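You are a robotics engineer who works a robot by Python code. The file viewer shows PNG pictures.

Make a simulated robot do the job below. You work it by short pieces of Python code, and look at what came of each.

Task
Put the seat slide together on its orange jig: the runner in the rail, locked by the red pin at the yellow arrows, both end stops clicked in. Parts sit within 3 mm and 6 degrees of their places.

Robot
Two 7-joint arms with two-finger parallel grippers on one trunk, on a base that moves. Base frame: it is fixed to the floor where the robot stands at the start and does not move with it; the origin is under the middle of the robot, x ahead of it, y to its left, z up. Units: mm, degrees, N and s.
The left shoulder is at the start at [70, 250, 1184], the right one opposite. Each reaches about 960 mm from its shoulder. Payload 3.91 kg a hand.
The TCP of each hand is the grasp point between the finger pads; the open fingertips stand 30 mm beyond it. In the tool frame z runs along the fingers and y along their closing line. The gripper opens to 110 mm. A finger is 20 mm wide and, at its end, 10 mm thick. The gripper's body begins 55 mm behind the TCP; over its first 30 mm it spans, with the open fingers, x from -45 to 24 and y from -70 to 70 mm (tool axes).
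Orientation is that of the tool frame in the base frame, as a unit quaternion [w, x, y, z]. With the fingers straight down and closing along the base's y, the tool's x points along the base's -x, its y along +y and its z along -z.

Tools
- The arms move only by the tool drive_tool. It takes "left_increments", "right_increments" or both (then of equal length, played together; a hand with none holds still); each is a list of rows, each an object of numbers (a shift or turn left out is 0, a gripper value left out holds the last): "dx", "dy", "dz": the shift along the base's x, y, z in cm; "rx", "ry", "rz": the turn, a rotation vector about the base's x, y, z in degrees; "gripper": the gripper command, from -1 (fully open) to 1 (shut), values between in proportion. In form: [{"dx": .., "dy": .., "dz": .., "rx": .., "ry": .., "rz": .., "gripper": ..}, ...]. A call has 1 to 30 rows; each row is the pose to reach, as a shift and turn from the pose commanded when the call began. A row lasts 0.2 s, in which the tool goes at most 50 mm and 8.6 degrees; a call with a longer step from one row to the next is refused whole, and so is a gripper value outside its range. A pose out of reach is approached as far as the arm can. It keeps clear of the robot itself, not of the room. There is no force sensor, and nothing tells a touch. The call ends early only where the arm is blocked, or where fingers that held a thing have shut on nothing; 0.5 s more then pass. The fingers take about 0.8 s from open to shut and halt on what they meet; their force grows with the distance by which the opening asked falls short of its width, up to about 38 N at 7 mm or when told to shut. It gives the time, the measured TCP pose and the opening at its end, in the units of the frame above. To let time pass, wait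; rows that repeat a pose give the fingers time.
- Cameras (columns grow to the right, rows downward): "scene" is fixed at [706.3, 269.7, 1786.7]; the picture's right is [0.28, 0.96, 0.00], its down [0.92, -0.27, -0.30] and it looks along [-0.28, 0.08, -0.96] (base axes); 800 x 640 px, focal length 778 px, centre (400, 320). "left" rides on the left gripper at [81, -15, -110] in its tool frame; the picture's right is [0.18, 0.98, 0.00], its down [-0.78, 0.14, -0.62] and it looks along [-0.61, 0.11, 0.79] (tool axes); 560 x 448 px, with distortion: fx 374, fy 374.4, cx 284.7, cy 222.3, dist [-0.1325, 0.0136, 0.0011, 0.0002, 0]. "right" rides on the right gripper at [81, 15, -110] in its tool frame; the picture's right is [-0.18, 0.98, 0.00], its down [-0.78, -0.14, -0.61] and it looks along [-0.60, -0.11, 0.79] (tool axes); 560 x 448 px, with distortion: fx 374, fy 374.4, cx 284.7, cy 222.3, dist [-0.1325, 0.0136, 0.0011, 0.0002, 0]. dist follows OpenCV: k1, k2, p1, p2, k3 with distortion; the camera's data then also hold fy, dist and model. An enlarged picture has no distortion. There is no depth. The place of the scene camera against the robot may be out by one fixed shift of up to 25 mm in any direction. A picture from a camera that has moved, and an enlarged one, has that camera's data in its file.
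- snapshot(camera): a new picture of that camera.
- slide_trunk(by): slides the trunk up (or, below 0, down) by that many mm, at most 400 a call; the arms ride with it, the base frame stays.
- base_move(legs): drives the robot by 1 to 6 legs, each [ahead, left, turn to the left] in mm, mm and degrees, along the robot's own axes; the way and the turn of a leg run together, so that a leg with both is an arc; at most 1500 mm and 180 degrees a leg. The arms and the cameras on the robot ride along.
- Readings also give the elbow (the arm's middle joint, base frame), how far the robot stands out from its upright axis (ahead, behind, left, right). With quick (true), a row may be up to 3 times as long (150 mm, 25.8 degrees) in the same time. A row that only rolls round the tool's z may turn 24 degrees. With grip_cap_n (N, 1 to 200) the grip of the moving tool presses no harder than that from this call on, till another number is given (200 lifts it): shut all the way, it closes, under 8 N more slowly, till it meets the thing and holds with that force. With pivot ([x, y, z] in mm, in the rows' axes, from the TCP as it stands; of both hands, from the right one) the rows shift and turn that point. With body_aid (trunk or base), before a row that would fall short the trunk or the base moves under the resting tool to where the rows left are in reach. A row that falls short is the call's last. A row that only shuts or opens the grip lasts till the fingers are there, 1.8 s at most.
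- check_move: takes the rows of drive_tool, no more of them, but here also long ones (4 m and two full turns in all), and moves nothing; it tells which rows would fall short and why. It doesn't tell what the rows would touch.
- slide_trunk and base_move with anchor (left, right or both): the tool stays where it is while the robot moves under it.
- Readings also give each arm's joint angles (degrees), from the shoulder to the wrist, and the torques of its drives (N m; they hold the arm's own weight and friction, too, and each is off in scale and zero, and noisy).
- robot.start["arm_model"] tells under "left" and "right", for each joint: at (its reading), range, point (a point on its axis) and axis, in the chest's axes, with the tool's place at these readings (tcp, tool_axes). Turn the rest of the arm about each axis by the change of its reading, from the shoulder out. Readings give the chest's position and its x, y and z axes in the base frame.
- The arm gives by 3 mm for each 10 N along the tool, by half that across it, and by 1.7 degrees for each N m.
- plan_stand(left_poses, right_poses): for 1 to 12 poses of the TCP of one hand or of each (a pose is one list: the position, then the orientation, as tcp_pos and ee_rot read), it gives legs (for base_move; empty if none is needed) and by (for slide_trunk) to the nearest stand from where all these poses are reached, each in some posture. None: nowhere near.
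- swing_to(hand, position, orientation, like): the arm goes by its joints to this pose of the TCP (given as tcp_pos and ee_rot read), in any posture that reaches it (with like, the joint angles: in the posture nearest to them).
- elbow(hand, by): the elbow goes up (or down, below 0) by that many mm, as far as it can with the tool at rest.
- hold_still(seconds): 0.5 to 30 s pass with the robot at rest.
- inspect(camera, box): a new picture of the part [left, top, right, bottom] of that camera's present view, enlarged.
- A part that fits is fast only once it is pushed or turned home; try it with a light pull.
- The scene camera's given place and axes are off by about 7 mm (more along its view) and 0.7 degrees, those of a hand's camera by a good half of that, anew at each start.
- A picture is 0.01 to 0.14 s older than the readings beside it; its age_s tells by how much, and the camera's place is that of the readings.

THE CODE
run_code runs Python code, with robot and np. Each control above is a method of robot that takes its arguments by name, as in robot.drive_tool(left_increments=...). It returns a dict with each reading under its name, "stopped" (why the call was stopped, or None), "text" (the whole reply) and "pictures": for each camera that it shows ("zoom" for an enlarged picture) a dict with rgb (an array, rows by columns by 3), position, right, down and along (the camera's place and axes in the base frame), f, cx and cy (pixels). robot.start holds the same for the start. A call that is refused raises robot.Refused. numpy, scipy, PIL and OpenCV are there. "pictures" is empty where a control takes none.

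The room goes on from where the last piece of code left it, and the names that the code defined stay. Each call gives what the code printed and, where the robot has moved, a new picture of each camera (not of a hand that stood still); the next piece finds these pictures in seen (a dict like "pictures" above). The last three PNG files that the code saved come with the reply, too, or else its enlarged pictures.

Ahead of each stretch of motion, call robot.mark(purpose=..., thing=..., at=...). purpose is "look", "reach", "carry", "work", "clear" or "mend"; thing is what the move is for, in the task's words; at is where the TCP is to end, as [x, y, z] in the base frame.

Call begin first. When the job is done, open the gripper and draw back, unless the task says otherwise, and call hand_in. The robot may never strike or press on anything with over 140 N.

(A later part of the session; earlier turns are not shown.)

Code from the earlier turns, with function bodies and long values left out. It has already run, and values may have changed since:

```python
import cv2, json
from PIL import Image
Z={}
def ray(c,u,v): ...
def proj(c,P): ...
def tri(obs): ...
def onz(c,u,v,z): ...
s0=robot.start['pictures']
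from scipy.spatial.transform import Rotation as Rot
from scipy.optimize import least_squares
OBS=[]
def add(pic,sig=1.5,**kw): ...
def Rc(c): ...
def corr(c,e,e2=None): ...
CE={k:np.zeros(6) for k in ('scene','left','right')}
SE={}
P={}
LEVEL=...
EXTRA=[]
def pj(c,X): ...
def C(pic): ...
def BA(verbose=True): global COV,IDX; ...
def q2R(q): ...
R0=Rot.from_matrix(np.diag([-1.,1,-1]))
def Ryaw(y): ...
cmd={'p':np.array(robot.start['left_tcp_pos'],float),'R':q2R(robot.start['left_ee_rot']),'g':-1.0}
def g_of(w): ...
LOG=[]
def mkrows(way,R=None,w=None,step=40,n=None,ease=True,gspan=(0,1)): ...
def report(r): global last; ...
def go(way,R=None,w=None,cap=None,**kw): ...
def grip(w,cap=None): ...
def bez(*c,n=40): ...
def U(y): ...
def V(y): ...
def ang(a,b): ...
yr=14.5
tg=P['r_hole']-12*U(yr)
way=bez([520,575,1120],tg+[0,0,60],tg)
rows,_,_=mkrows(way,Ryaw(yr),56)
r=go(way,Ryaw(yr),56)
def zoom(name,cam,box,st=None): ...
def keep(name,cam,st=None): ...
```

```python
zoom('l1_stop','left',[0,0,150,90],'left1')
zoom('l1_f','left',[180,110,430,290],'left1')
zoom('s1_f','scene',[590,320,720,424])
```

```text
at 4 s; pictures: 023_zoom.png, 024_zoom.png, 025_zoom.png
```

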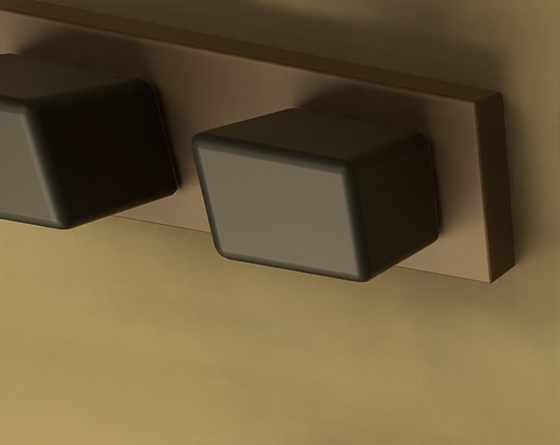

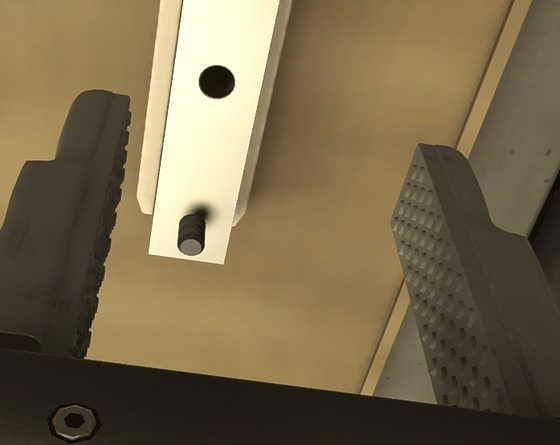

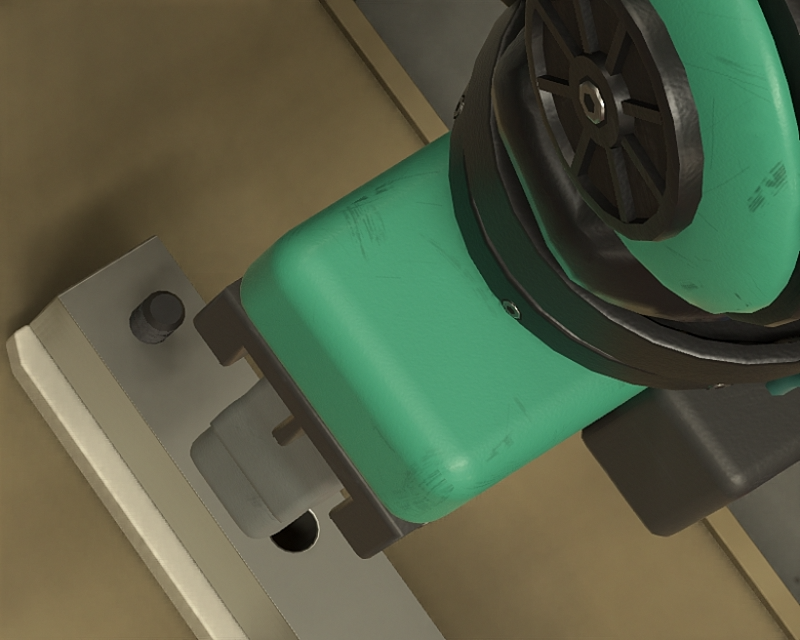

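```python
add('l1_a',sig=1,r_hole=(243.7,402.3),r_s0=(286,190),r_nr=(233,78.5),r_nl=(363.5,103))
add('l1_b',sig=1,r_hole=(309.5,82.3),r_s1=(263,379),r_fr=(187,391.5),r_fl=(322,410.5))
add('l1_pin',pb_nr=(126,182),pb_nl=(327,211),pb_fl=(356,355),pbb_nr=(266,57),pbb_nl=(434,83),pbb_fl=(454,216))
add('s_pin',pb_nr=(278,290),pb_nl=(438,186),pb_fl=(551,357),pb_fr=(390,463),pbb_nr=(224,313),pbb_fr=(331,478))
add('s_pin',sig=2.5,pin=(443,314)); add('l1_pin',sig=2.5,pin=(171,347))
add('l1_stop',b_nl=(475,101),b_fl=(491,283),bb_nl=(502,92),bb_fl=(515,264)); add('l1_stop',sig=2.5,sB=(279,209))
LEVEL+= [['pb_nr','pb_nl','pb_fl','pb_fr'],['pbb_nr','pbb_nl','pbb_fl','pbb_fr','bb_nr','bb_nl','bb_fl']]
# nominal mount
ms=[]
for rd,c in ((robot.start,s0['left']),(last,Z['l1'])):
    Rt=q2R(rd['left_ee_rot']).as_matrix(); ms.append((Rt.T@(c['position']-np.array(rd['left_tcp_pos'])),Rt.T@Rc(c)))
    print(ms[-1][0],np.round(ms[-1][1].T,4).tolist())
BA()
```

```text
[  80.25  -14.97 -108.68] [[0.1756, 0.9844, -0.0041], [-0.776, 0.1359, -0.6159], [-0.6058, 0.1113, 0.7878]]
[  81.08  -16.17 -109.01] [[0.1792, 0.9838, 0.001], [-0.7753, 0.1418, -0.6155], [-0.6056, 0.1095, 0.7882]]
cost 11.597403545130916 89
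scene [  7.1  -10.01   0.94   0.24   0.05   0.55] [3.7  5.42 2.66 0.32 0.2  0.17]
left [-1.14 -0.38 -1.29  0.01 -0.45  0.04] [1.83 1.8  2.21 0.14 0.17 0.19]
right [ 1.52  0.62  1.89 -0.02  0.07  0.12] [2.04 1.91 2.47 0.25 0.23 0.24]
left0 [-0.13  0.1  -0.14 -0.01 -0.05  0.02]
left1 [ 0.09 -0.11  0.11  0.01  0.01 -0.01]
right0 [ 0.05  0.02  0.03 -0.    0.01  0.01]
arr_l [567.75 256.39 871.52] [2.17 2.02 2.64]
b_fl [608.3  499.48 878.32] [1.99 1.87 2.4 ]
b_fr [628.95 417.74 878.32] [2.05 1.93 2.4 ]
b_nl [579.53 492.22 878.32] [1.97 1.85 2.4 ]
b_nr [600.3  410.34 878.31] [2.03 1.91 2.4 ]
bb_fl [608.12 499.44 864.53] [2.01 1.88 2.44]
bb_nl [579.52 492.12 864.53] [1.99 1.86 2.44]
bb_nr [600.32 410.26 864.54] [2.04 1.91 2.44]
bolt_fl [608.69 276.87 883.85] [2.17 2.03 2.52]
bolt_nl [444.63 232.04 883.86] [2.12 2.03 2.52]
bolt_nr [461.96 168.2  883.86] [2.21 2.1  2.52]
cl_nl_a [431.6  237.37 880.98] [2.11 2.02 2.52]
cl_nl_b [453.9  243.33 880.98] [2.11 2.01 2.52]
h0 [427.2  193.05 887.07] [2.16 2.08 2.54]
h1 [496.7  212.01 887.07] [2.16 2.04 2.54]
h2 [535.36 222.6  887.07] [2.18 2.05 2.54]
h3 [574.01 233.14 887.07] [2.19 2.05 2.54]
h4 [643.65 252.21 887.07] [2.22 2.07 2.54]
lip_fl_in [643.93 265.75 899.23] [2.2  2.06 2.5 ]
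lip_fl_out [641.81 273.81 899.23] [2.19 2.05 2.5 ]
lip_fr_in [650.72 240.85 899.23] [2.24 2.09 2.5 ]
lip_fr_out [652.88 232.78 899.23] [2.25 2.1  2.5 ]
lip_nl_in [420.29 204.55 899.21] [2.14 2.06 2.5 ]
lip_nl_out [418.04 212.81 899.22] [2.13 2.05 2.5 ]
lip_nr_in [427.01 179.8  899.23] [2.2 2.1 2.5]
lip_nr_out [429.25 171.58 899.23] [2.21 2.11 2.5 ]
pb_fl [711.62 498.19 908.82] [2.07 1.97 2.37]
pb_fr [719.03 469.49 908.82] [2.09 2.   2.37]
pb_nl [683.   491.1  908.81] [2.04 1.93 2.37]
pb_nr [690.33 462.24 908.82] [2.06 1.96 2.37]
pbb_fl [711.84 497.93 864.53] [2.18 2.   2.44]
pbb_fr [719.47 469.36 864.53] [2.12 2.02 2.44]
pbb_nl [683.6  490.68 864.53] [2.12 1.97 2.44]
pbb_nr [690.76 462.15 864.51] [2.09 1.98 2.44]
pin [700.7  479.62 929.86] [2.08 1.97 2.41]
r_fg_nr [555.73 566.72 872.17] [1.97 1.83 2.48]
r_fl [665.49 619.44 894.48] [2.04 1.91 2.4 ]
r_fr [671.17 596.74 894.5 ] [2.04 1.91 2.4 ]
r_hole [610.48 593.12 894.5 ] [1.97 1.84 2.4 ]
r_nl [549.79 589.7  894.48] [1.93 1.79 2.4 ]
r_nr [555.62 567.13 894.48] [1.93 1.8  2.4 ]
r_s0 [565.76 581.74 906.73] [1.93 1.79 2.41]
r_s1 [654.92 604.63 906.73] [2.02 1.88 2.4 ]
rail_fl [660.12 279.07 887.07] [2.2  2.06 2.54]
rail_fr [670.99 237.53 887.07] [2.26 2.11 2.54]
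rail_nl [399.76 207.98 887.06] [2.13 2.06 2.53]
rail_nr [410.76 166.27 887.07] [2.19 2.11 2.54]
sA [609.5  433.05 910.5 ] [2.01 1.89 2.38]
sB [598.41 476.69 910.52] [1.98 1.85 2.38]
yel_l [569.46 249.69 899.24] [2.17 2.02 2.5 ]
yel_r [578.45 216.69 899.23] [2.22 2.07 2.5 ]
at 4 s; pictures: none, as the robot has not moved
```

```python
zoom('l1_fa','left',[195,125,255,185],'left1')
zoom('l1_fb','left',[345,150,405,210],'left1')
im=s0['left']['rgb']
a=cv2.resize(im[115:175,135:195],None,fx=8,fy=8,interpolation=cv2.INTER_CUBIC)
b=cv2.resize(im[160:220,405:465],None,fx=8,fy=8,interpolation=cv2.INTER_CUBIC)
Image.fromarray(np.hstack([a,b])).save('f0.png')
Image.fromarray(np.hstack([Z['l1_fa']['rgb'],Z['l1_fb']['rgb']])).save('f1.png')
```

```text
at 4 s; pictures: f0.png, f1.png
```

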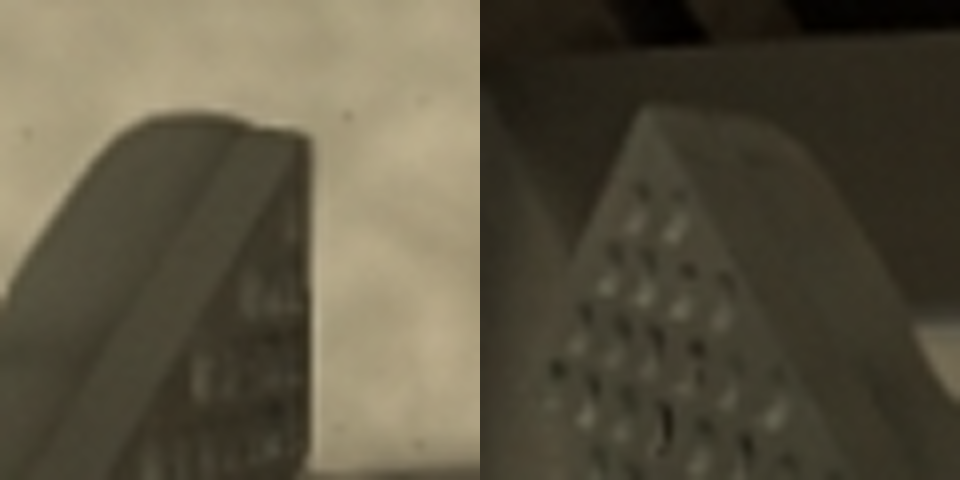

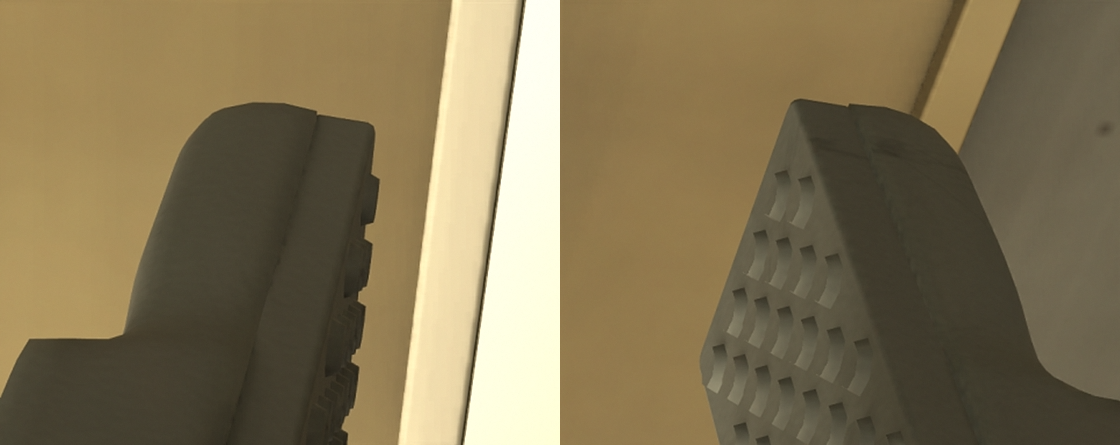

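```python
Mp=np.array([81,-15,-110.])
al=np.array([-0.6055,0.1104,0.788]); al/=np.linalg.norm(al); ri=np.cross(al,[0,0,1.]); ri/=np.linalg.norm(ri); dn=np.cross(al,ri)
MR=np.stack([ri,dn,al],1); print(np.round(MR.T,4).tolist())
def T(pic,e=None):
    c=dict(Z[pic]); c['position']=Mp; c['right'],c['down'],c['along']=MR.T
    return corr(c,CE['left'] if e is None else e)
FO=[('l1_fa',375,124,1,-1,56.2),('l1_fb',234,99,1,1,56.2),('l1_fb',139,361,-1,1,56.2),('left_0',173.5,131.3,1,-1,109.9),('left_0',425.1,172.5,1,1,109.9)]
for z in (26,28,30,32):
    print(z,[onz(T(o[0]),o[1],o[2],z)[:2] for o in FO])
def toolpose(pic):
    c=Z[pic]; Rt=Rc(c)@MR.T; return c['position']-Rt@Mp, (Rot.from_matrix(Rt)*R0.inv()).as_euler('xyz',degrees=True)
print(toolpose('left_0'),toolpose('l1'))
```

```text
[[0.1794, 0.9838, -0.0], [-0.7753, 0.1414, -0.6156], [-0.6056, 0.1104, 0.7881]]
26 [array([ 13.77, -24.16]), array([13.74, 30.59]), array([-4.53, 30.52]), array([ 13.87, -50.  ]), array([13.9 , 55.87])]
28 [array([ 12.78, -24.27]), array([12.74, 31.28]), array([-5.8, 31.2]), array([ 12.87, -50.49]), array([12.9 , 56.92])]
30 [array([ 11.78, -24.39]), array([11.74, 31.96]), array([-7.06, 31.88]), array([ 11.88, -50.99]), array([11.91, 57.98])]
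32 [array([ 10.79, -24.5 ]), array([10.75, 32.65]), array([-8.32, 32.57]), array([ 10.88, -51.48]), array([10.92, 59.03])]
(array([ 338.78,  512.17, 1165.62]), array([ 0.01,  0.13, -0.1 ])) (array([599.55, 595.43, 984.69]), array([ 0.4 , -0.06, 14.24]))
at 4 s; pictures: none, as the robot has not moved
```

```python
def fingers(pp,ce,se):
    r=[]
    for pic,u,v,sx,sy,w in FO:
        c=T(pic,ce['left']); X=np.array([sx*9.6,sy*(w/2+0.6),29.8])
        r+=list((pj(c,X)-[u,v])/(c['f']/160*0.2))
    return np.array(r)
EXTRA.append(fingers)
BA(('r_','h','pin','s','bb','lip_f'))
for z in (30,):
    print(z,[onz(T(o[0]),o[1],o[2],z)[:2] for o in FO])
print(ang('r_nl','r_fl'),ang('r_nr','r_fr'),ang('h0','h4'),ang('sA','sB')-90)
```

```text
cost 15.931799438254274 99
scene [ 3.41 -9.43 -2.65  0.17  0.1   0.59] [3.06 5.09 1.71 0.31 0.18 0.14]
left [-5.42  1.32 -3.35 -0.04 -0.4   0.08] [0.51 0.39 0.38 0.13 0.16 0.11]
right [-0.4   1.92  1.23 -0.2  -0.07  0.13] [1.65 1.87 1.79 0.25 0.21 0.23]
left0 [-0.14  0.14 -0.03 -0.03 -0.04  0.02]
left1 [ 0.19 -0.16  0.04  0.03  0.01  0.01]
right0 [-0.01  0.06  0.02 -0.02 -0.01  0.01]
bb_fl [609.91 495.89 866.9 ] [0.77 0.69 1.15]
bb_nl [581.28 488.57 866.9 ] [0.71 0.66 1.15]
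bb_nr [602.02 406.63 866.92] [0.79 0.69 1.15]
h0 [428.58 189.4  889.36] [0.93 1.09 1.45]
h1 [498.12 208.3  889.36] [0.93 0.99 1.45]
h2 [536.8  218.87 889.36] [0.97 0.97 1.45]
h3 [575.5  229.38 889.36] [1.   0.95 1.45]
h4 [645.21 248.41 889.36] [1.06 0.92 1.45]
lip_fl_in [645.49 261.96 901.52] [1.05 0.9  1.38]
lip_fl_out [643.37 270.02 901.52] [1.03 0.89 1.38]
lip_fr_in [652.27 237.02 901.52] [1.1  0.94 1.38]
lip_fr_out [654.42 228.94 901.52] [1.11 0.95 1.38]
pin [702.46 475.97 932.36] [0.93 0.74 1.07]
r_fg_nr [557.53 563.25 874.58] [0.69 0.66 1.14]
r_fl [667.39 615.94 897.  ] [0.83 0.74 0.92]
r_fr [673.05 593.21 897.01] [0.84 0.71 0.92]
r_hole [612.31 589.61 897.02] [0.68 0.62 0.93]
r_nl [551.55 586.21 897.  ] [0.58 0.58 0.92]
r_nr [557.38 563.61 897.  ] [0.59 0.56 0.92]
r_s0 [567.53 578.22 909.27] [0.59 0.56 0.93]
r_s1 [656.79 601.1  909.28] [0.8  0.68 0.92]
sA [611.17 429.4  913.01] [0.77 0.64 0.99]
sB [600.13 473.09 913.03] [0.7  0.6  0.99]
30 [array([  9.49, -28.57]), array([ 9.41, 28.89]), array([-9.77, 28.82]), array([  9.6 , -55.67]), array([ 9.57, 55.44])]
14.39367689614022 14.355361177329295 15.235985405102383 14.185531438540067
at 4 s; pictures: none, as the robot has not moved
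```

```python
# re-base the commanded pose on what has been measured
cmd['p']=cmd['p']+np.array([-0.5,0.9,-0.3]); cmd['R']=Rot.from_euler('xyz',[0.35,0,14.28],degrees=True)*R0
yr=14.37
tg=P['r_hole']-12*U(yr); tg[2]=912.2
robot.mark(purpose='reach',thing='runner',at=tg.tolist())
r=go(bez(tg+[0,0,40],tg),Ryaw(yr),44,step=25)
```

```text
t 4.9 stopped None cmd [600.69 586.63 912.2 ] tcp [599.1 585.1 916. ] err [-1.59 -1.53  3.8 ] rot [ 0.11 -0.01 14.25] w 43.9
   q [-55.8 126.1  18.7  77.3 123.4 -56.5  14.9] tq [19.24  9.34  7.08 -4.36 -0.19 -0.02  0.14] chest [4.3, 0.9, 1182.4] base [-1.4, 1.6, -0.1]
at 5 s; pictures: scene, left
```

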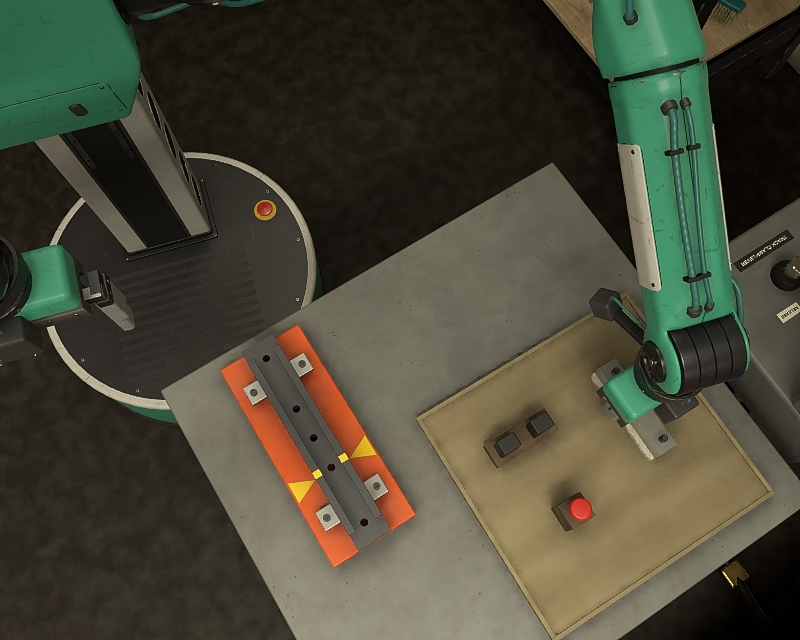

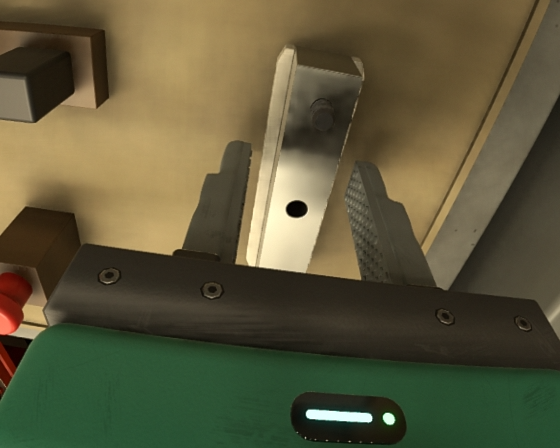

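```python
keep('l2','left','left2')
zoom('l2_a','left',[255,30,385,140],'left2')
zoom('l2_b','left',[225,125,385,245],'left2')
zoom('l2_c','left',[0,10,150,130],'left2')
print(toolpose('l2'),toolpose('l2_a'),toolpose('l2_c'))
Z['tmp']=r['pictures']['left'];print(toolpose('tmp'))
rr=robot.snapshot(camera='left');print(rr['text'])
```

```text
(array([600.24, 585.76, 913.94]), array([ 0.15,  0.  , 14.25])) (array([600.24, 585.76, 913.94]), array([ 0.15,  0.  , 14.25])) (array([600.24, 585.76, 913.94]), array([ 0.15,  0.  , 14.25]))
Traceback (most recent call last):
  File "code16", line 7, in <module>
    Z['tmp']=r['pictures']['left'];print(toolpose('tmp'))
             ~~~~~~~~~~~~~^^^^^^^^
KeyError: 'left'
at 5 s; pictures: 030_zoom.png, 031_zoom.png, 032_zoom.png
```

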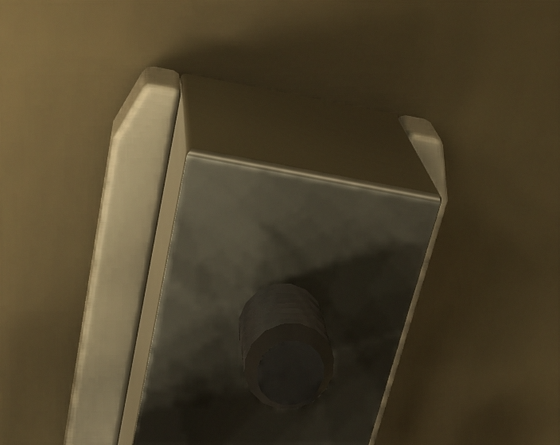

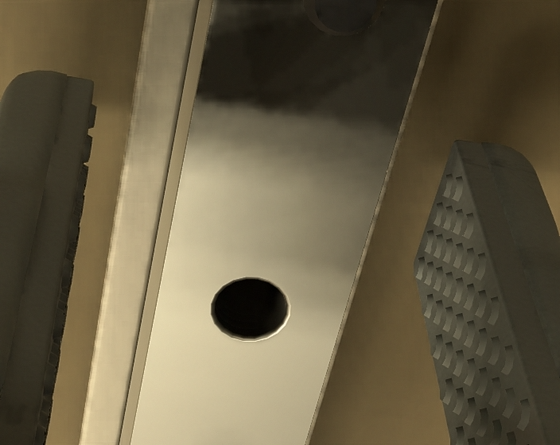

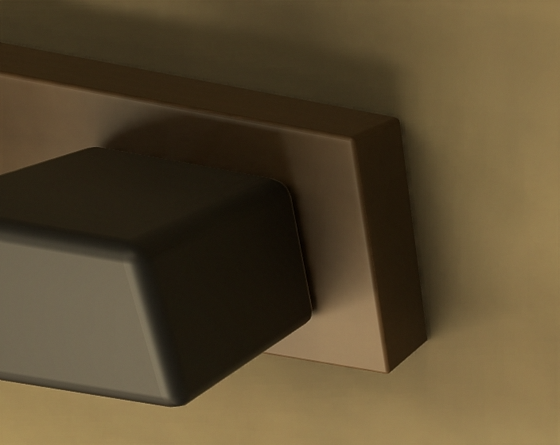

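```python
rr=robot.snapshot(camera='left');print(rr['text'],rr.keys())
add('l2_a',sig=1.2,r_nr=(187,152.5),r_nl=(441,199))
add('l2_b',sig=1,r_hole=(251,309))
add('l2_c',b_nl=(353,138),b_fl=(388,373),bb_nl=(399,118),bb_fl=(427,338))
FO+=[('l2_b',94,80,1,-1,43.9),('l2_b',455,140,1,1,43.9),('l2_b',414,263,-1,1,43.9)]
BA(('r_','h','pin','s','bb','lip_f'))
def intool(pic,X):
    c=C(pic);t=T(pic); return t['position']+Rc(t)@(Rc(c).T@(np.array(X)-c['position']))
def truetool(pic):
    c=C(pic);t=T(pic); Rt=Rc(c)@Rc(t).T; return c['position']-Rt@t['position'],(Rot.from_matrix(Rt)*R0.inv()).as_euler('xyz',degrees=True)
for n in ('r_hole','r_nr','r_nl','r_fr','r_fl'): print(n,intool('l2',P[n]))
print(truetool('l2'))
```

```text
taken dict_keys(['stopped', 'text', 'taken', 'pictures'])
cost 18.755383381925885 119
scene [ 3.53 -9.3  -2.19  0.19  0.07  0.59] [2.99 5.07 1.5  0.31 0.18 0.13]
left [-5.45  1.45 -3.2   0.01 -0.41  0.09] [0.45 0.36 0.36 0.12 0.14 0.11]
right [-0.47  1.74  1.19 -0.19 -0.07  0.11] [1.6  1.83 1.75 0.24 0.21 0.22]
left0 [-0.13  0.1  -0.04 -0.01 -0.04  0.02]
left1 [ 0.2  -0.44 -0.02  0.07  0.03  0.  ]
left2 [-0.02  0.29  0.07 -0.04 -0.01  0.01]
right0 [-0.02  0.05  0.02 -0.02 -0.01  0.01]
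bb_fl [609.51 495.69 866.57] [0.59 0.47 0.9 ]
bb_nl [580.94 488.42 866.57] [0.53 0.46 0.9 ]
bb_nr [601.63 406.5  866.59] [0.64 0.51 0.9 ]
h0 [428.26 189.31 889.21] [0.85 0.93 1.27]
h1 [497.79 208.21 889.21] [0.84 0.82 1.27]
h2 [536.46 218.78 889.21] [0.87 0.8  1.27]
h3 [575.15 229.3  889.21] [0.89 0.77 1.27]
h4 [644.84 248.32 889.21] [0.92 0.74 1.27]
lip_fl_in [645.13 261.87 901.33] [0.91 0.73 1.19]
lip_fl_out [643.01 269.93 901.33] [0.89 0.71 1.19]
lip_fr_in [651.9  236.94 901.33] [0.96 0.76 1.19]
lip_fr_out [654.05 228.87 901.33] [0.97 0.77 1.19]
pin [702.08 475.86 932.02] [0.77 0.58 0.91]
r_fg_nr [557.15 563.08 874.33] [0.54 0.49 0.95]
r_fl [666.98 615.76 896.69] [0.63 0.53 0.7 ]
r_fr [672.63 593.05 896.7 ] [0.64 0.5  0.7 ]
r_hole [611.93 589.48 896.71] [0.51 0.43 0.7 ]
r_nl [551.2  586.07 896.69] [0.41 0.4  0.7 ]
r_nr [557.03 563.42 896.69] [0.42 0.37 0.7 ]
r_s0 [567.2  578.08 908.98] [0.45 0.4  0.74]
r_s1 [656.39 600.93 908.98] [0.62 0.48 0.74]
sA [610.8  429.28 912.72] [0.63 0.48 0.8 ]
sB [599.76 472.95 912.74] [0.56 0.44 0.79]
r_hole [-11.88   0.68  17.42]
r_nr [ 47.74 -11.08  17.36]
r_nl [47.83 12.31 17.43]
r_fr [-71.59 -10.79  17.44]
r_fl [-71.69  12.62  17.51]
(array([600.59, 585.85, 914.12]), array([ 0.15, -0.04, 14.23]))
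at 5 s; pictures: none, as the robot has not moved
```

```python
t=T('l2_a')
for u,v,z in ((111,138,40.2),(66,440,40.2),(447,190,40.2),(148,67,47.4),(178,70,47.4),(428,120,47.4),(400,116,47.4)): print(onz(t,u,v,z))
tg=cmd['p']+0.7*V(yr)+[0,0,-2.2]
robot.mark(purpose='reach',thing='runner',at=tg.tolist())
d=(tg-cmd['p'])/10
r=robot.drive_tool(left_increments=[dict(dx=d[0],dy=d[1],dz=d[2],gripper=g_of(36)),dict(dx=d[0],dy=d[1],dz=d[2],gripper=g_of(26)),dict(dx=d[0],dy=d[1],dz=d[2],gripper=1.0)])
cmd['p']=tg;cmd['g']=1.0;report(r)
```

```text
[ 41.99 -17.49  40.2 ]
[  7.71 -17.31  40.2 ]
[43.09 18.37 40.2 ]
[ 47.82 -14.64  47.4 ]
[ 48.09 -11.48  47.4 ]
[47.94 15.95 47.4 ]
[47.81 12.87 47.4 ]
t 5.7 stopped None cmd [600.51 587.31 910.  ] tcp [599.5 585.5 910.4] err [-1.01 -1.81  0.4 ] rot [ 0.13  0.1  14.25] w 23.2
   q [-56.3 126.   18.9  77.1 123.5 -56.3  14.7] tq [18.66 10.02  7.16 -5.03 -0.09 -0.16  0.14] chest [4.3, 0.8, 1182.4] base [-1.4, 1.6, -0.1]
at 6 s; pictures: scene, left
```

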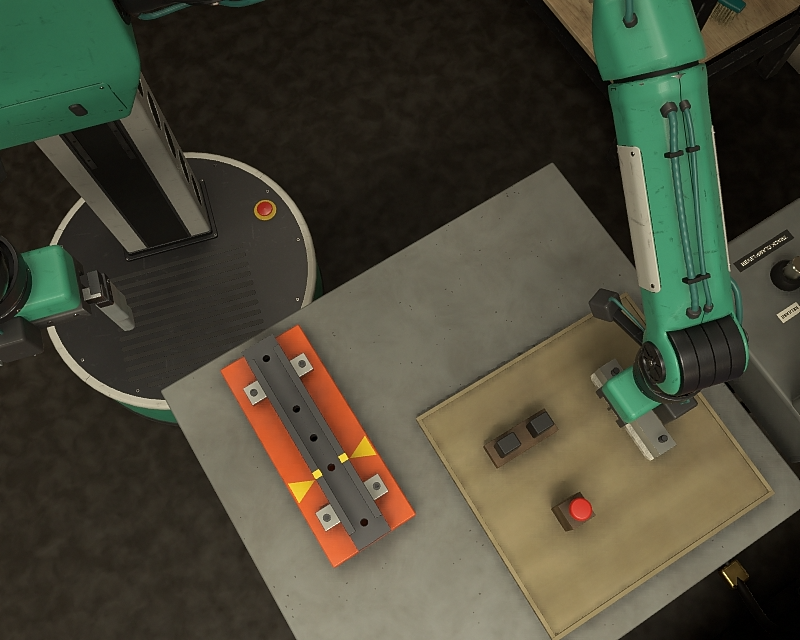

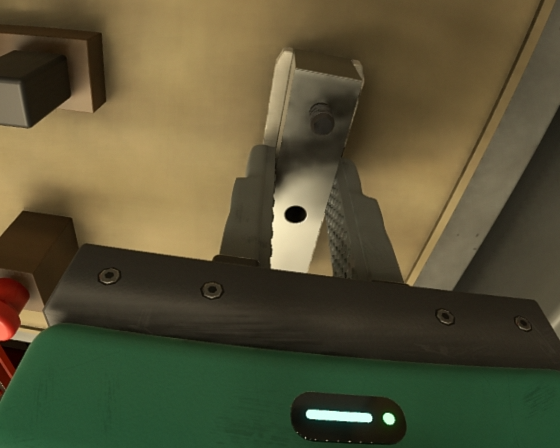

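```python
keep('l3','left','left3')
zoom('l3_a','left',[255,30,385,140],'left3')
zoom('l3_b','left',[225,125,385,245],'left3')
print(toolpose('l3'))
ya=15.24
lipend=(P['lip_fl_in']+P['lip_fr_in'])/2
tg=lipend+52*U(ya); tg[2]=955
way=bez(cmd['p']+[0,0,130],cmd['p']+[20,-50,120],tg+[-15,60,75],tg+[0,0,60],tg)
print(np.array(way)[::3])
rows,_,_=mkrows(way,Ryaw(ya))
print(robot.check_move(left_increments=rows)['text'],len(rows))
```

```text
(array([599.91, 585.49, 911.04]), array([-0.06,  0.03, 14.2 ]))
[[ 600.64  586.98  925.4 ]
 [ 602.69  581.38  962.41]
 [ 607.38  567.77  988.12]
 [ 614.63  545.84 1005.19]
 [ 624.07  516.36 1015.72]
 [ 635.13  480.93 1021.34]
 [ 647.1   441.77 1023.2 ]
 [ 659.2   401.43 1022.05]
 [ 670.64  362.61 1018.28]
 [ 680.69  327.86 1011.98]
 [ 688.77  299.38 1002.97]
 [ 694.49  278.78  990.86]
 [ 697.72  266.79  975.09]
 [ 698.69  263.08  955.  ]]
left hand would fall short: row 13, 14, 15 (row 13: joint 1, 2 at its end (1 is at the shoulder); short by 4.0 mm and 0.0 degrees; another posture of the arm reaches the last pose; with body_aid the robot looks for a place from which the rows are in reach) 15
at 6 s; pictures: scene, 036_zoom.png, 037_zoom.png
```

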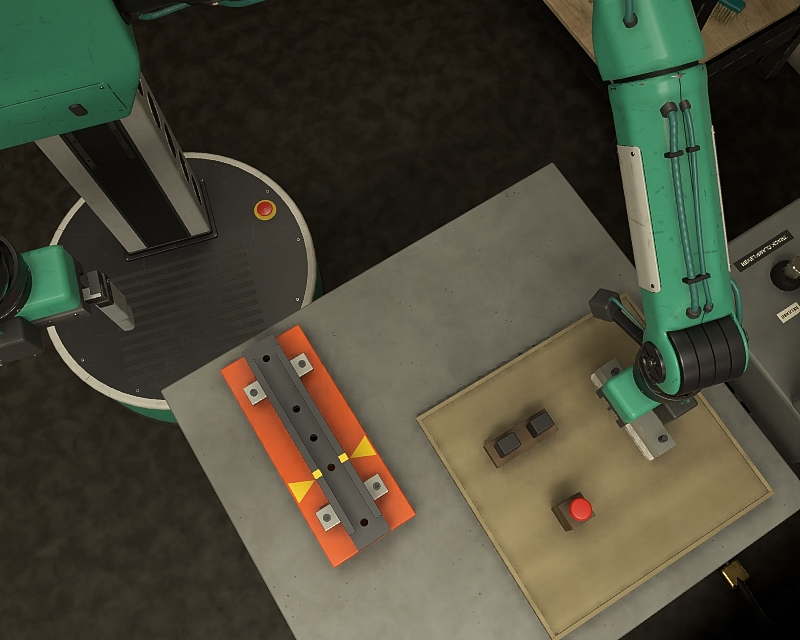

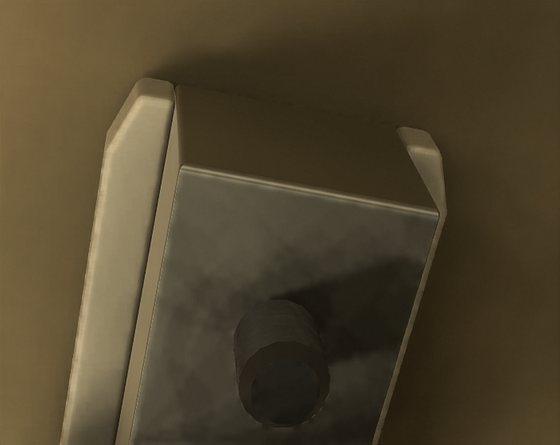

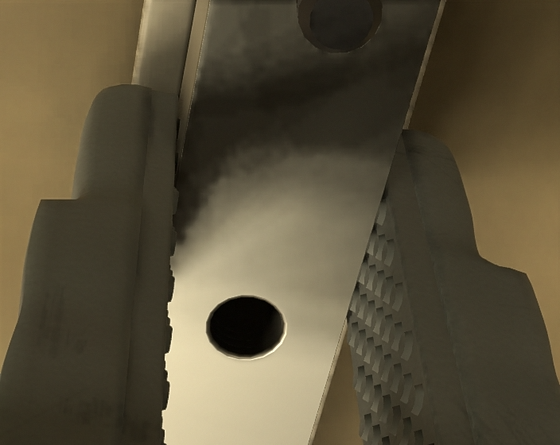

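```python
AM=robot.start['arm_model']['left']
aat=np.array(AM['at']);apt=np.array(AM['point']);aax=np.array(AM['axis']);aax/=np.linalg.norm(aax,axis=1)[:,None];arng=np.array(AM['range'])
def FK(q,chest=np.array([4.3,0.8,1182.4]),CA=np.eye(3)):
    R=np.eye(3);t=np.zeros(3);pts=[];axs=[]
    for i in range(7):
        pts.append(R@apt[i]+t);axs.append(R@aax[i])
        Ri=Rot.from_rotvec(aax[i]*np.radians(q[i]-aat[i])).as_matrix()
        t=t+R@(apt[i]-Ri@apt[i]);R=R@Ri
    p=R@np.array(AM['tcp'])+t
    return CA@p+chest,CA@R@np.array(AM['tool_axes']).T,np.array(pts)@CA.T+chest,np.array(axs)@CA.T
CA=np.array(last['chest axes']).T
q=np.array(last['left_joint angles']);print(FK(q,CA=CA)[:3],last['left_elbow'])
def IK(p,R,q0,ez=None,chest=np.array([4.3,0.8,1182.4])):
    def f(q):
        a,b,pts,_=FK(q,chest,CA); r=[(a-p),Rot.from_matrix(b@R.as_matrix().T).as_rotvec()*300,(q-q0)*1e-3]
        if ez is not None: r.append([(pts[3][2]-ez)*0.1])
        return np.concatenate(r)
    s=least_squares(f,q0);return s.x,s.cost
poses={'run':(600,587,910),'runup':(607,570,990),'far':(699,263,933),'slide':(563,226,933),'pin':(702,476,945),'pinup':(702,476,1030),'stop':(611,429,925),'near':(428,189,935),'nearup':(428,189,1010)}
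for ez in (1250,1180,1120,1060,1000):
    q0=q.copy();print('elbow z',ez)
    for k,p in poses.items():
        if k=='run':
            for e in np.linspace(last['left_elbow'][2],ez,8): q0,c=IK(np.array(p),Ryaw(15),q0,e)
        q0,c=IK(np.array(p),Ryaw(15),q0,ez); print('  ',k,np.round(q0),round(c,2),'margin',np.round(np.minimum(q0-arng[:,0],arng[:,1]-q0).min()),np.round(FK(q0,CA=CA)[2][3]))
```

```text
(array([596.36, 583.5 , 914.28]), array([[-0.97, -0.25,  0.  ],
       [-0.25,  0.97,  0.  ],
       [-0.  ,  0.  , -1.  ]]), array([[  71.2 ,  173.1 , 1182.61],
       [  71.27,  248.7 , 1182.61],
       [ 129.93,  345.74, 1221.67],
       [ 281.84,  568.45, 1300.  ],
       [ 386.61,  584.5 , 1243.61],
       [ 596.13,  583.25, 1104.29],
       [ 596.17,  583.28, 1049.29]])) [281.1, 571.7, 1299.6]
elbow z 1250
   run [-66. 118.  39.  76. 110. -65.  19.] 0.0 margin 0.0 [ 261.  595. 1250.]
   runup [-65. 115.  53.  78. 103. -78.  23.] 0.0 margin 1.0 [ 245.  603. 1250.]
   far [-77. 147.  58.  76. 108. -69.  51.] 0.0 margin -11.0 [ 408.  454. 1250.]
   slide [-75. 136.  61. 106.  96. -70.  74.] 0.0 margin -9.0 [ 365.  512. 1250.]
   pin [-74. 134.  51.  65. 113. -71.  26.] 0.0 margin -8.0 [ 353.  525. 1250.]
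   pinup [-74. 131.  67.  65. 104. -85.  28.] 0.0 margin -8.0 [ 338.  539. 1250.]
   stop [-70. 124.  51.  90. 102. -68.  43.] 0.0 margin -4.0 [ 297.  572. 1250.]
   near [-74. 133.  62. 129.  88. -70.  95.] 0.0 margin -8.0 [ 349.  529. 1250.]
   nearup [-74. 130.  76. 130.  96. -82.  93.] 0.0 margin -8.0 [ 334.  544. 1250.]
elbow z 1180
   run [-89. 112.  76.  76.  94. -77.  22.] 0.0 margin -23.0 [ 239.  612. 1180.]
   runup [-91. 112.  91.  78.  90. -90.  25.] 0.0 margin -25.0 [ 239.  612. 1180.]
   far [-90. 143.  81.  76.  92. -81.  54.] 0.0 margin -24.0 [ 401.  476. 1180.]
   slide [-90. 133.  81. 106.  88. -81.  74.] 0.0 margin -24.0 [ 357.  529. 1180.]
   pin [-90. 129.  82.  65.  93. -83.  29.] 0.0 margin -24.0 [ 341.  545. 1180.]
   pinup [-91. 129.  98.  65.  86. -96.  29.] 0.0 margin -25.0 [ 340.  545. 1180.]
   stop [-90. 119.  80.  90.  90. -80.  44.] 0.0 margin -24.0 [ 283.  589. 1180.]
   near [-90. 129.  79. 129.  83. -82.  94.] 0.0 margin -24.0 [ 341.  545. 1180.]
   nearup [-91. 129.  94. 130.  92. -93.  94.] 0.0 margin -25.0 [ 338.  548. 1180.]
elbow z 1120
   run [-114.  113.  112.   76.   81.  -87.   22.] 0.0 margin -48.0 [ 231.  611. 1120.]
   runup [-113.  115.  124.   78.   78. -100.   24.] 0.0 margin -47.0 [ 243.  605. 1120.]
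   far [-101.  143.  100.   76.   80.  -91.   53.] 0.0 margin -35.0 [ 395.  475. 1120.]
   slide [-103.  133.   98.  106.   81.  -91.   73.] 0.0 margin -37.0 [ 350.  529. 1120.]
   pin [-105.  130.  109.   65.   78.  -93.   28.] 0.0 margin -39.0 [ 338.  541. 1120.]
   pinup [-105.  133.  125.   65.   70. -107.   27.] 0.0 margin -39.0 [ 349.  530. 1120.]
   stop [-108.  120.  106.   90.   81.  -90.   43.] 0.0 margin -42.0 [ 276.  587. 1120.]
   near [-104.  129.   95.  129.   80.  -91.   93.] 0.0 margin -38.0 [ 331.  547. 1120.]
   nearup [-104.  131.  110.  130.   88. -103.   94.] 0.0 margin -38.0 [ 339.  540. 1120.]
elbow z 1060
   run [-132.  118.  141.   76.   69.  -97.   19.] 0.0 margin -66.0 [ 232.  595. 1060.]
   runup [-128.  122.  150.   78.   64. -110.   20.] 0.0 margin -62.0 [ 257.  582. 1060.]
   far [-113.  146.  120.   76.   67. -101.   50.] 0.0 margin -47.0 [ 390.  458. 1060.]
   slide [-116.  135.  115.  106.   74. -101.   71.] 0.0 margin -50.0 [ 342.  517. 1060.]
   pin [-117.  136.  135.   65.   61. -103.   24.] 0.0 margin -51.0 [ 342.  518. 1060.]
   pinup [-116.  142.  152.   65.   48. -118.   20.] 0.0 margin -50.0 [ 368.  488. 1060.]
   stop [-124.  124.  130.   90.   71. -100.   41.] 0.0 margin -58.0 [ 274.  572. 1060.]
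   near [-118.  131.  111.  129.   76. -101.   91.] 0.0 margin -52.0 [ 320.  537. 1060.]
   nearup [-117.  135.  124.  130.   84. -113.   93.] 0.0 margin -51.0 [ 339.  520. 1060.]
elbow z 1000
   run [-141.  128.  164.   76.   53. -108.   13.] 0.0 margin -75.0 [ 244.  560. 1000.]
   runup [-134.  134.  172.   78.   44. -121.   11.] 0.0 margin -68.0 [ 285.  534. 1000.]
   far [-123.  153.  140.   76.   51. -111.   44.] 0.0 margin -57.0 [ 385.  417. 1000.]
   slide [-127.  141.  131.  106.   66. -111.   67.] 0.0 margin -61.0 [ 334.  490. 1000.]
   pin [-126.  147.  163.   65.   37. -114.   15.] 0.0 margin -60.0 [ 357.  461. 1000.]
   pinup [-119.  163.  190.   65.   -0. -127.   -5.] 0.88 margin -53.0 [ 413.  372. 1013.]
   stop [-135.  132.  149.   90.   60. -110.   36.] 0.0 margin -69.0 [ 277.  540. 1000.]
   near [-130.  136.  126.  129.   71. -111.   88.] 0.0 margin -64.0 [ 307.  516. 1000.]
   nearup [-127.  141.  137.  130.   79. -123.   91.] 0.0 margin -61.0 [ 336.  487. 1000.]
at 6 s; pictures: none, as the robot has not moved
```

```python
qa,_=IK(np.array([605,575,1030.]),Ryaw(14.5),q,1335);print('lifted',qa)
for ez in (1200,1150,1100,1050,1000):
    qb,c=IK(np.array([690,275,1020.]),Ryaw(15.2),np.array([80,37,-80,76,80,-91,53.]),ez)
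    print('ez',ez,np.round(qb),c)
    for s in np.linspace(0,1,9):
        p,R,pts,_=FK(qa+(qb-qa)*s,CA=CA); print('    ',np.round(p),'tilt',np.round(np.degrees(np.arccos(-R[2,2]))),'elbow',np.round(pts[3]))
def margin(p,yaw,dx,dy,dth,dz):
    Rb=Rot.from_euler('z',-dth,degrees=True); pp=Rb.apply(np.array(p,float)-[dx,dy,dz]); best=-99;q0=q.copy()
    for ez in np.arange(1240,1480,20):
        q0,c=IK(pp,Ryaw(yaw-dth),q0,ez)
        a=FK(q0,CA=CA)[0]
        if np.linalg.norm(a-pp)<0.5: best=max(best,np.minimum(q0-arng[:,0],arng[:,1]-q0).min())
    return round(best)
for b in ((0,0,0,0),(0,0,0,-100),(0,-100,0,0),(0,0,-10,0),(-30,-80,-8,0)):
    print(b,{k:margin(poses[k],15,*b) for k in ('far','slide','pin','stop','near')})
```

```text
lifted [-45.47 125.1   22.74  77.26 121.3  -70.3   16.72]
ez 1200 [ 93.  40. -91.  79.  92. -91.  54.] 0.00023383106730630765
code21:7: RuntimeWarning: invalid value encountered in arccos
  p,R,pts,_=FK(qa+(qb-qa)*s,CA=CA); print('    ',np.round(p),'tilt',np.round(np.degrees(np.arccos(-R[2,2]))),'elbow',np.round(pts[3]))
     [ 605.  575. 1030.] tilt nan elbow [ 253.  571. 1335.]
     [ 528.  678. 1044.] tilt 2.0 elbow [ 168.  611. 1322.]
     [ 465.  722. 1005.] tilt 7.0 elbow [ 108.  637. 1271.]
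     [445. 707. 938.] tilt 14.0 elbow [  88.  648. 1200.]
     [473. 645. 881.] tilt 21.0 elbow [ 112.  644. 1132.]
     [532. 551. 858.] tilt 25.0 elbow [ 172.  624. 1088.]
     [598. 447. 879.] tilt 23.0 elbow [ 253.  591. 1082.]
     [653. 350. 937.] tilt 15.0 elbow [ 332.  546. 1122.]
     [ 690.  275. 1020.] tilt nan elbow [ 389.  491. 1200.]
ez 1150 [  83.   39.  -75.   79.   83. -100.   54.] 6.804719655388502e-05
     [ 605.  575. 1030.] tilt nan elbow [ 253.  571. 1335.]
     [ 531.  675. 1045.] tilt 1.0 elbow [ 171.  612. 1320.]
     [ 469.  720. 1010.] tilt 5.0 elbow [ 112.  638. 1269.]
     [445. 712. 949.] tilt 12.0 elbow [  90.  648. 1199.]
     [467. 658. 892.] tilt 18.0 elbow [ 109.  644. 1128.]
     [522. 573. 866.] tilt 22.0 elbow [ 164.  624. 1077.]
     [590. 471. 881.] tilt 21.0 elbow [ 242.  590. 1061.]
     [650. 368. 936.] tilt 14.0 elbow [ 325.  543. 1086.]
     [ 690.  275. 1020.] tilt nan elbow [ 392.  486. 1150.]
ez 1100 [  74.   36.  -59.   79.   72. -108.   52.] 0.00043391177184908095
     [ 605.  575. 1030.] tilt nan elbow [ 253.  571. 1335.]
     [ 532.  672. 1045.] tilt 1.0 elbow [ 173.  612. 1316.]
     [ 470.  719. 1013.] tilt 4.0 elbow [ 115.  639. 1263.]
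     [444. 715. 954.] tilt 10.0 elbow [  91.  649. 1191.]
     [461. 668. 898.] tilt 16.0 elbow [ 107.  642. 1118.]
     [514. 588. 868.] tilt 19.0 elbow [ 159.  620. 1061.]
     [582. 488. 880.] tilt 19.0 elbow [ 236.  582. 1035.]
     [646. 381. 933.] tilt 12.0 elbow [ 321.  532. 1048.]
     [ 690.  275. 1020.] tilt nan elbow [ 395.  470. 1100.]
ez 1050 [  66.   30.  -42.   79.   59. -117.   47.] 0.0014233644918766751
     [ 605.  575. 1030.] tilt nan elbow [ 253.  571. 1335.]
     [ 533.  672. 1044.] tilt 1.0 elbow [ 173.  614. 1311.]
     [ 470.  720. 1012.] tilt 3.0 elbow [ 115.  640. 1254.]
     [441. 720. 954.] tilt 8.0 elbow [  91.  649. 1177.]
     [455. 676. 897.] tilt 14.0 elbow [ 106.  639. 1098.]
     [506. 600. 865.] tilt 17.0 elbow [ 157.  611. 1035.]
     [576. 501. 874.] tilt 17.0 elbow [ 234.  567. 1002.]
     [644. 390. 928.] tilt 11.0 elbow [ 320.  508. 1007.]
     [ 690.  275. 1020.] tilt nan elbow [ 398.  438. 1050.]
ez 1000 [  58.   20.  -24.   79.   39. -127.   37.] 0.0035660827835259194
     [ 605.  575. 1030.] tilt nan elbow [ 253.  571. 1335.]
     [ 531.  675. 1042.] tilt 1.0 elbow [ 171.  617. 1303.]
     [ 467.  727. 1009.] tilt 1.0 elbow [ 112.  643. 1238.]
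     [436. 730. 949.] tilt 6.0 elbow [  88.  648. 1153.]
     [449. 690. 888.] tilt 11.0 elbow [ 104.  630. 1066.]
     [500. 614. 853.] tilt 14.0 elbow [158. 592. 996.]
     [573. 514. 861.] tilt 13.0 elbow [237. 535. 958.]
     [644. 398. 919.] tilt 9.0 elbow [325. 463. 959.]
     [ 690.  275. 1020.] tilt nan elbow [ 403.  379. 1000.]
(0, 0, 0, 0) {'far': -6, 'slide': 3, 'pin': 1, 'stop': 9, 'near': 5}
(0, 0, 0, -100) {'far': -1, 'slide': 8, 'pin': 6, 'stop': 16, 'near': 11}
(0, -100, 0, 0) {'far': -1, 'slide': 10, 'pin': -1, 'stop': 11, 'near': 14}
(0, 0, -10, 0) {'far': 5, 'slide': 14, 'pin': 13, 'stop': 23, 'near': 7}
(-30, -80, -8, 0) {'far': 4, 'slide': 16, 'pin': 3, 'stop': 18, 'near': 13}
at 6 s; pictures: none, as the robot has not moved
```

```python
for b in ((0,0,-14,0),(0,-40,-14,0),(0,-60,-16,0),(0,-80,-15,0),(0,-80,-20,0),(0,-60,-20,0),(20,-100,-15,0)):
    print(b,{k:margin(poses[k],15,*b) for k in ('far','slide','pin','pinup','stop','near','nearup')})
for u,v in ((0,0),(100,0),(280,0),(0,150),(0,300)): print('right cam floor',onz(C('right_0'),u,v,0))
for u,v in ((0,639),(0,400),(0,200),(100,600)): print('scene floor',onz(C('scene_0'),u,v,0))
for u,v in ((161,390),(553,163)): print('table',onz(C('scene_0'),u,v,860))
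for u,v in ((316,275),(48,290),(200,153),(120,400)): print('base rim',onz(C('scene_0'),u,v,250))
```

```text
(0, 0, -14, 0) {'far': 9, 'slide': 19, 'pin': 19, 'pinup': 26, 'stop': 33, 'near': 5, 'nearup': 4}
(0, -40, -14, 0) {'far': 12, 'slide': 23, 'pin': 19, 'pinup': 27, 'stop': 37, 'near': 4, 'nearup': 4}
(0, -60, -16, 0) {'far': 16, 'slide': 27, 'pin': 23, 'pinup': 31, 'stop': -99, 'near': 3, 'nearup': 3}
(0, -80, -15, 0) {'far': 16, 'slide': 28, 'pin': 20, 'pinup': 30, 'stop': 45, 'near': 4, 'nearup': 4}
(0, -80, -20, 0) {'far': 23, 'slide': 25, 'pin': 34, 'pinup': 38, 'stop': -85, 'near': 2, 'nearup': 1}
(0, -60, -20, 0) {'far': 21, 'slide': 24, 'pin': 34, 'pinup': 38, 'stop': -88, 'near': 1, 'nearup': 0}
(20, -100, -15, 0) {'far': 19, 'slide': 25, 'pin': 24, 'pinup': 35, 'stop': -99, 'near': 2, 'nearup': 1}
right cam floor [ 244.01 -866.73    0.  ]
right cam floor [ 346.88 -530.74    0.  ]
right cam floor [470.88  11.77   0.  ]
right cam floor [  738.73 -1183.7      0.  ]
right cam floor [ 1567.19 -1825.01     0.  ]
scene floor [ 595.7  -591.07    0.  ]
scene floor [  75.94 -515.77    0.  ]
scene floor [-439.77 -441.06    0.  ]
scene floor [ 580.4  -372.03    0.  ]
table [420.31  53.89 860.  ]
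table [269.39 618.96 860.  ]
base rim [ 89.81 272.94 250.  ]
base rim [ -42.61 -274.71  250.  ]
base rim [-265.65  101.69  250.  ]
base rim [ 233.58 -174.27  250.  ]
at 6 s; pictures: none, as the robot has not moved
```

```python
robot.mark(purpose='carry',thing='runner',at=[698.7,263.1,934.])
r=go([cmd['p']+[0,0,105]],step=36)
p_before=np.array(r['left_tcp_pos']);R_before=q2R(r['left_ee_rot']);b_before=np.array(r['robot x, y, heading'])
r=robot.base_move(legs=[[-20,-55,-15]])
print(r['text'])
b=np.array(r['robot x, y, heading']);Rb=Rot.from_euler('z',b[2]-b_before[2],degrees=True)
cmd['p']=Rb.apply(cmd['p']-[b_before[0],b_before[1],0])+[b[0],b[1],0];cmd['R']=Rb*cmd['R']
report(r)
```

```text
t 7.0 stopped None cmd [ 600.51  587.31 1015.  ] tcp [ 601.5  588.5 1016. ] err [0.99 1.19 1.  ] rot [ 0.03  0.23 14.25] w 23.2
   q [-44.5 125.8  18.6  77.5 123.4 -67.8  14.8] tq [19.83 14.18  9.23 -6.01 -0.07  0.11  0.15] chest [4.5, 1.2, 1182.4] base [-1.4, 1.6, -0.1]
clock: 8.6
left_tcp_pos: [703.4, 362.5, 1016.5]
left_ee_rot: [0.001, 0.002, 1.0, -0.001]
left_width: 23.2
left_joint angles: [-44.3, 125.6, 18.6, 77.9, 123.2, -67.4, 15.0]
left_joint torques: [19.63, 13.96, 9.17, -6.13, -0.1, 0.05, 0.12]
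left_elbow: [361.0, 438.7, 1341.5]
right_tcp_pos: [390.8, -123.1, 1138.1]
right_ee_rot: [-0.001, 0.127, 0.992, 0.0]
right_width: 109.9
right_joint angles: [87.0, 9.3, -63.7, 110.5, 96.5, -115.2, 101.9]
right_joint torques: [22.37, -1.01, 7.39, -0.7, -0.16, 0.16, -0.03]
right_elbow: [348.5, -457.1, 1172.7]
trunk travel left (down, up): [-618.0, 322.0]
robot x, y, heading: [-34.1, -50.4, -14.5]
stands out: [649.0, 290.0, 654.0, 371.0]
chest position: [-22.1, -51.0, 1182.1]
chest axes: [[0.9676, -0.2526, -0.004], [0.2526, 0.9676, -0.0014], [0.0042, 0.0004, 1.0]]
t 8.6 stopped None cmd [ 694.56  367.22 1015.  ] tcp [ 703.4  362.5 1016.5] err [ 8.84 -4.72  1.5 ] rot [-0.11 -0.11 -0.23] w 23.2
   q [-44.3 125.6  18.6  77.9 123.2 -67.4  15. ] tq [19.63 13.96  9.17 -6.13 -0.1   0.05  0.12] chest [-22.1, -51.0, 1182.1] base [-34.1, -50.4, -14.5]
at 9 s; pictures: scene, right, left
```

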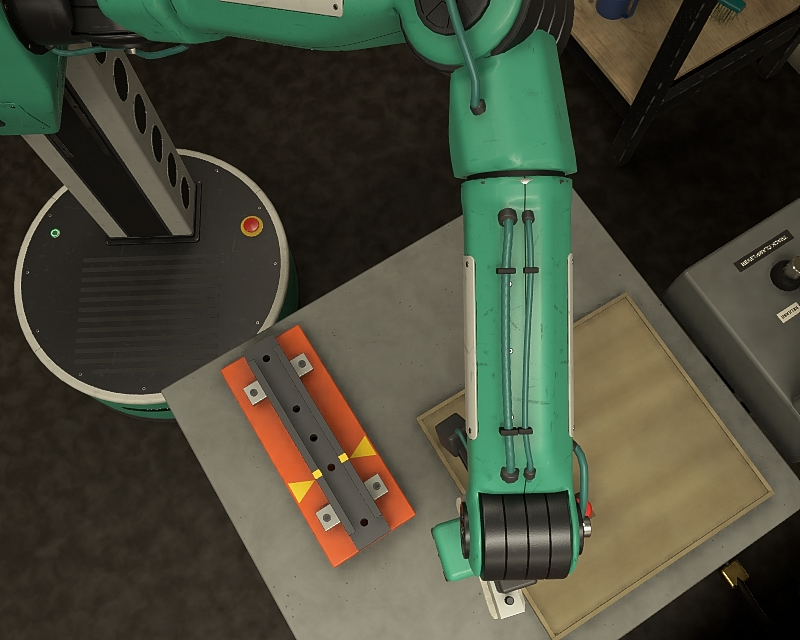

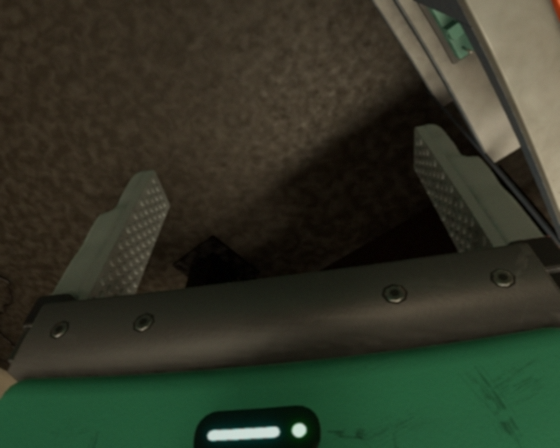

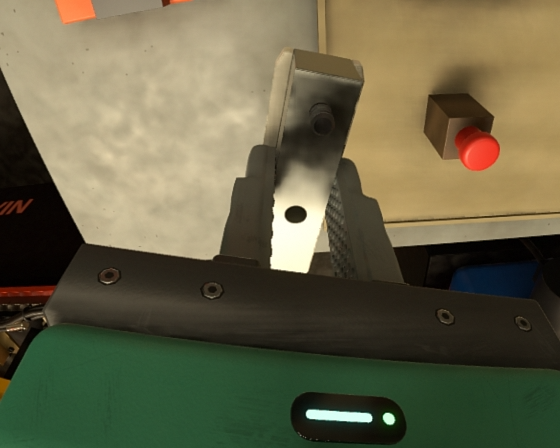

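```python
keep('l4','left','left4')
zoom('l4_pin','left',[410,80,520,180],'left4')
zoom('l4_rail','left',[50,0,200,60],'left4')
zoom('l4_a','left',[255,30,385,140],'left4')
print(toolpose('l4'))
for n in ('pb_nr','pb_nl','pb_fr','pbb_nr','pbb_nl','pbb_fr','pin'): print(n,pj(C('l4_pin'),P[n]))
for n in ('rail_fl','rail_fr'): print(n,pj(C('l4_rail'),P[n]))
```

```text
(array([ 703.72,  362.36, 1015.99]), array([-0.17, -0.03, -0.29]))
pb_nr [205.6  187.29]
pb_nl [408.24 172.84]
pb_fr [168.13 361.76]
pbb_nr [113.42  91.11]
pbb_nl [285.87  78.63]
pbb_fr [ 86.45 249.97]
pin [337.57 331.19]
rail_fl [429.8  122.32]
rail_fr [193.31 146.31]
at 9 s; pictures: 043_zoom.png, 044_zoom.png, 045_zoom.png
```

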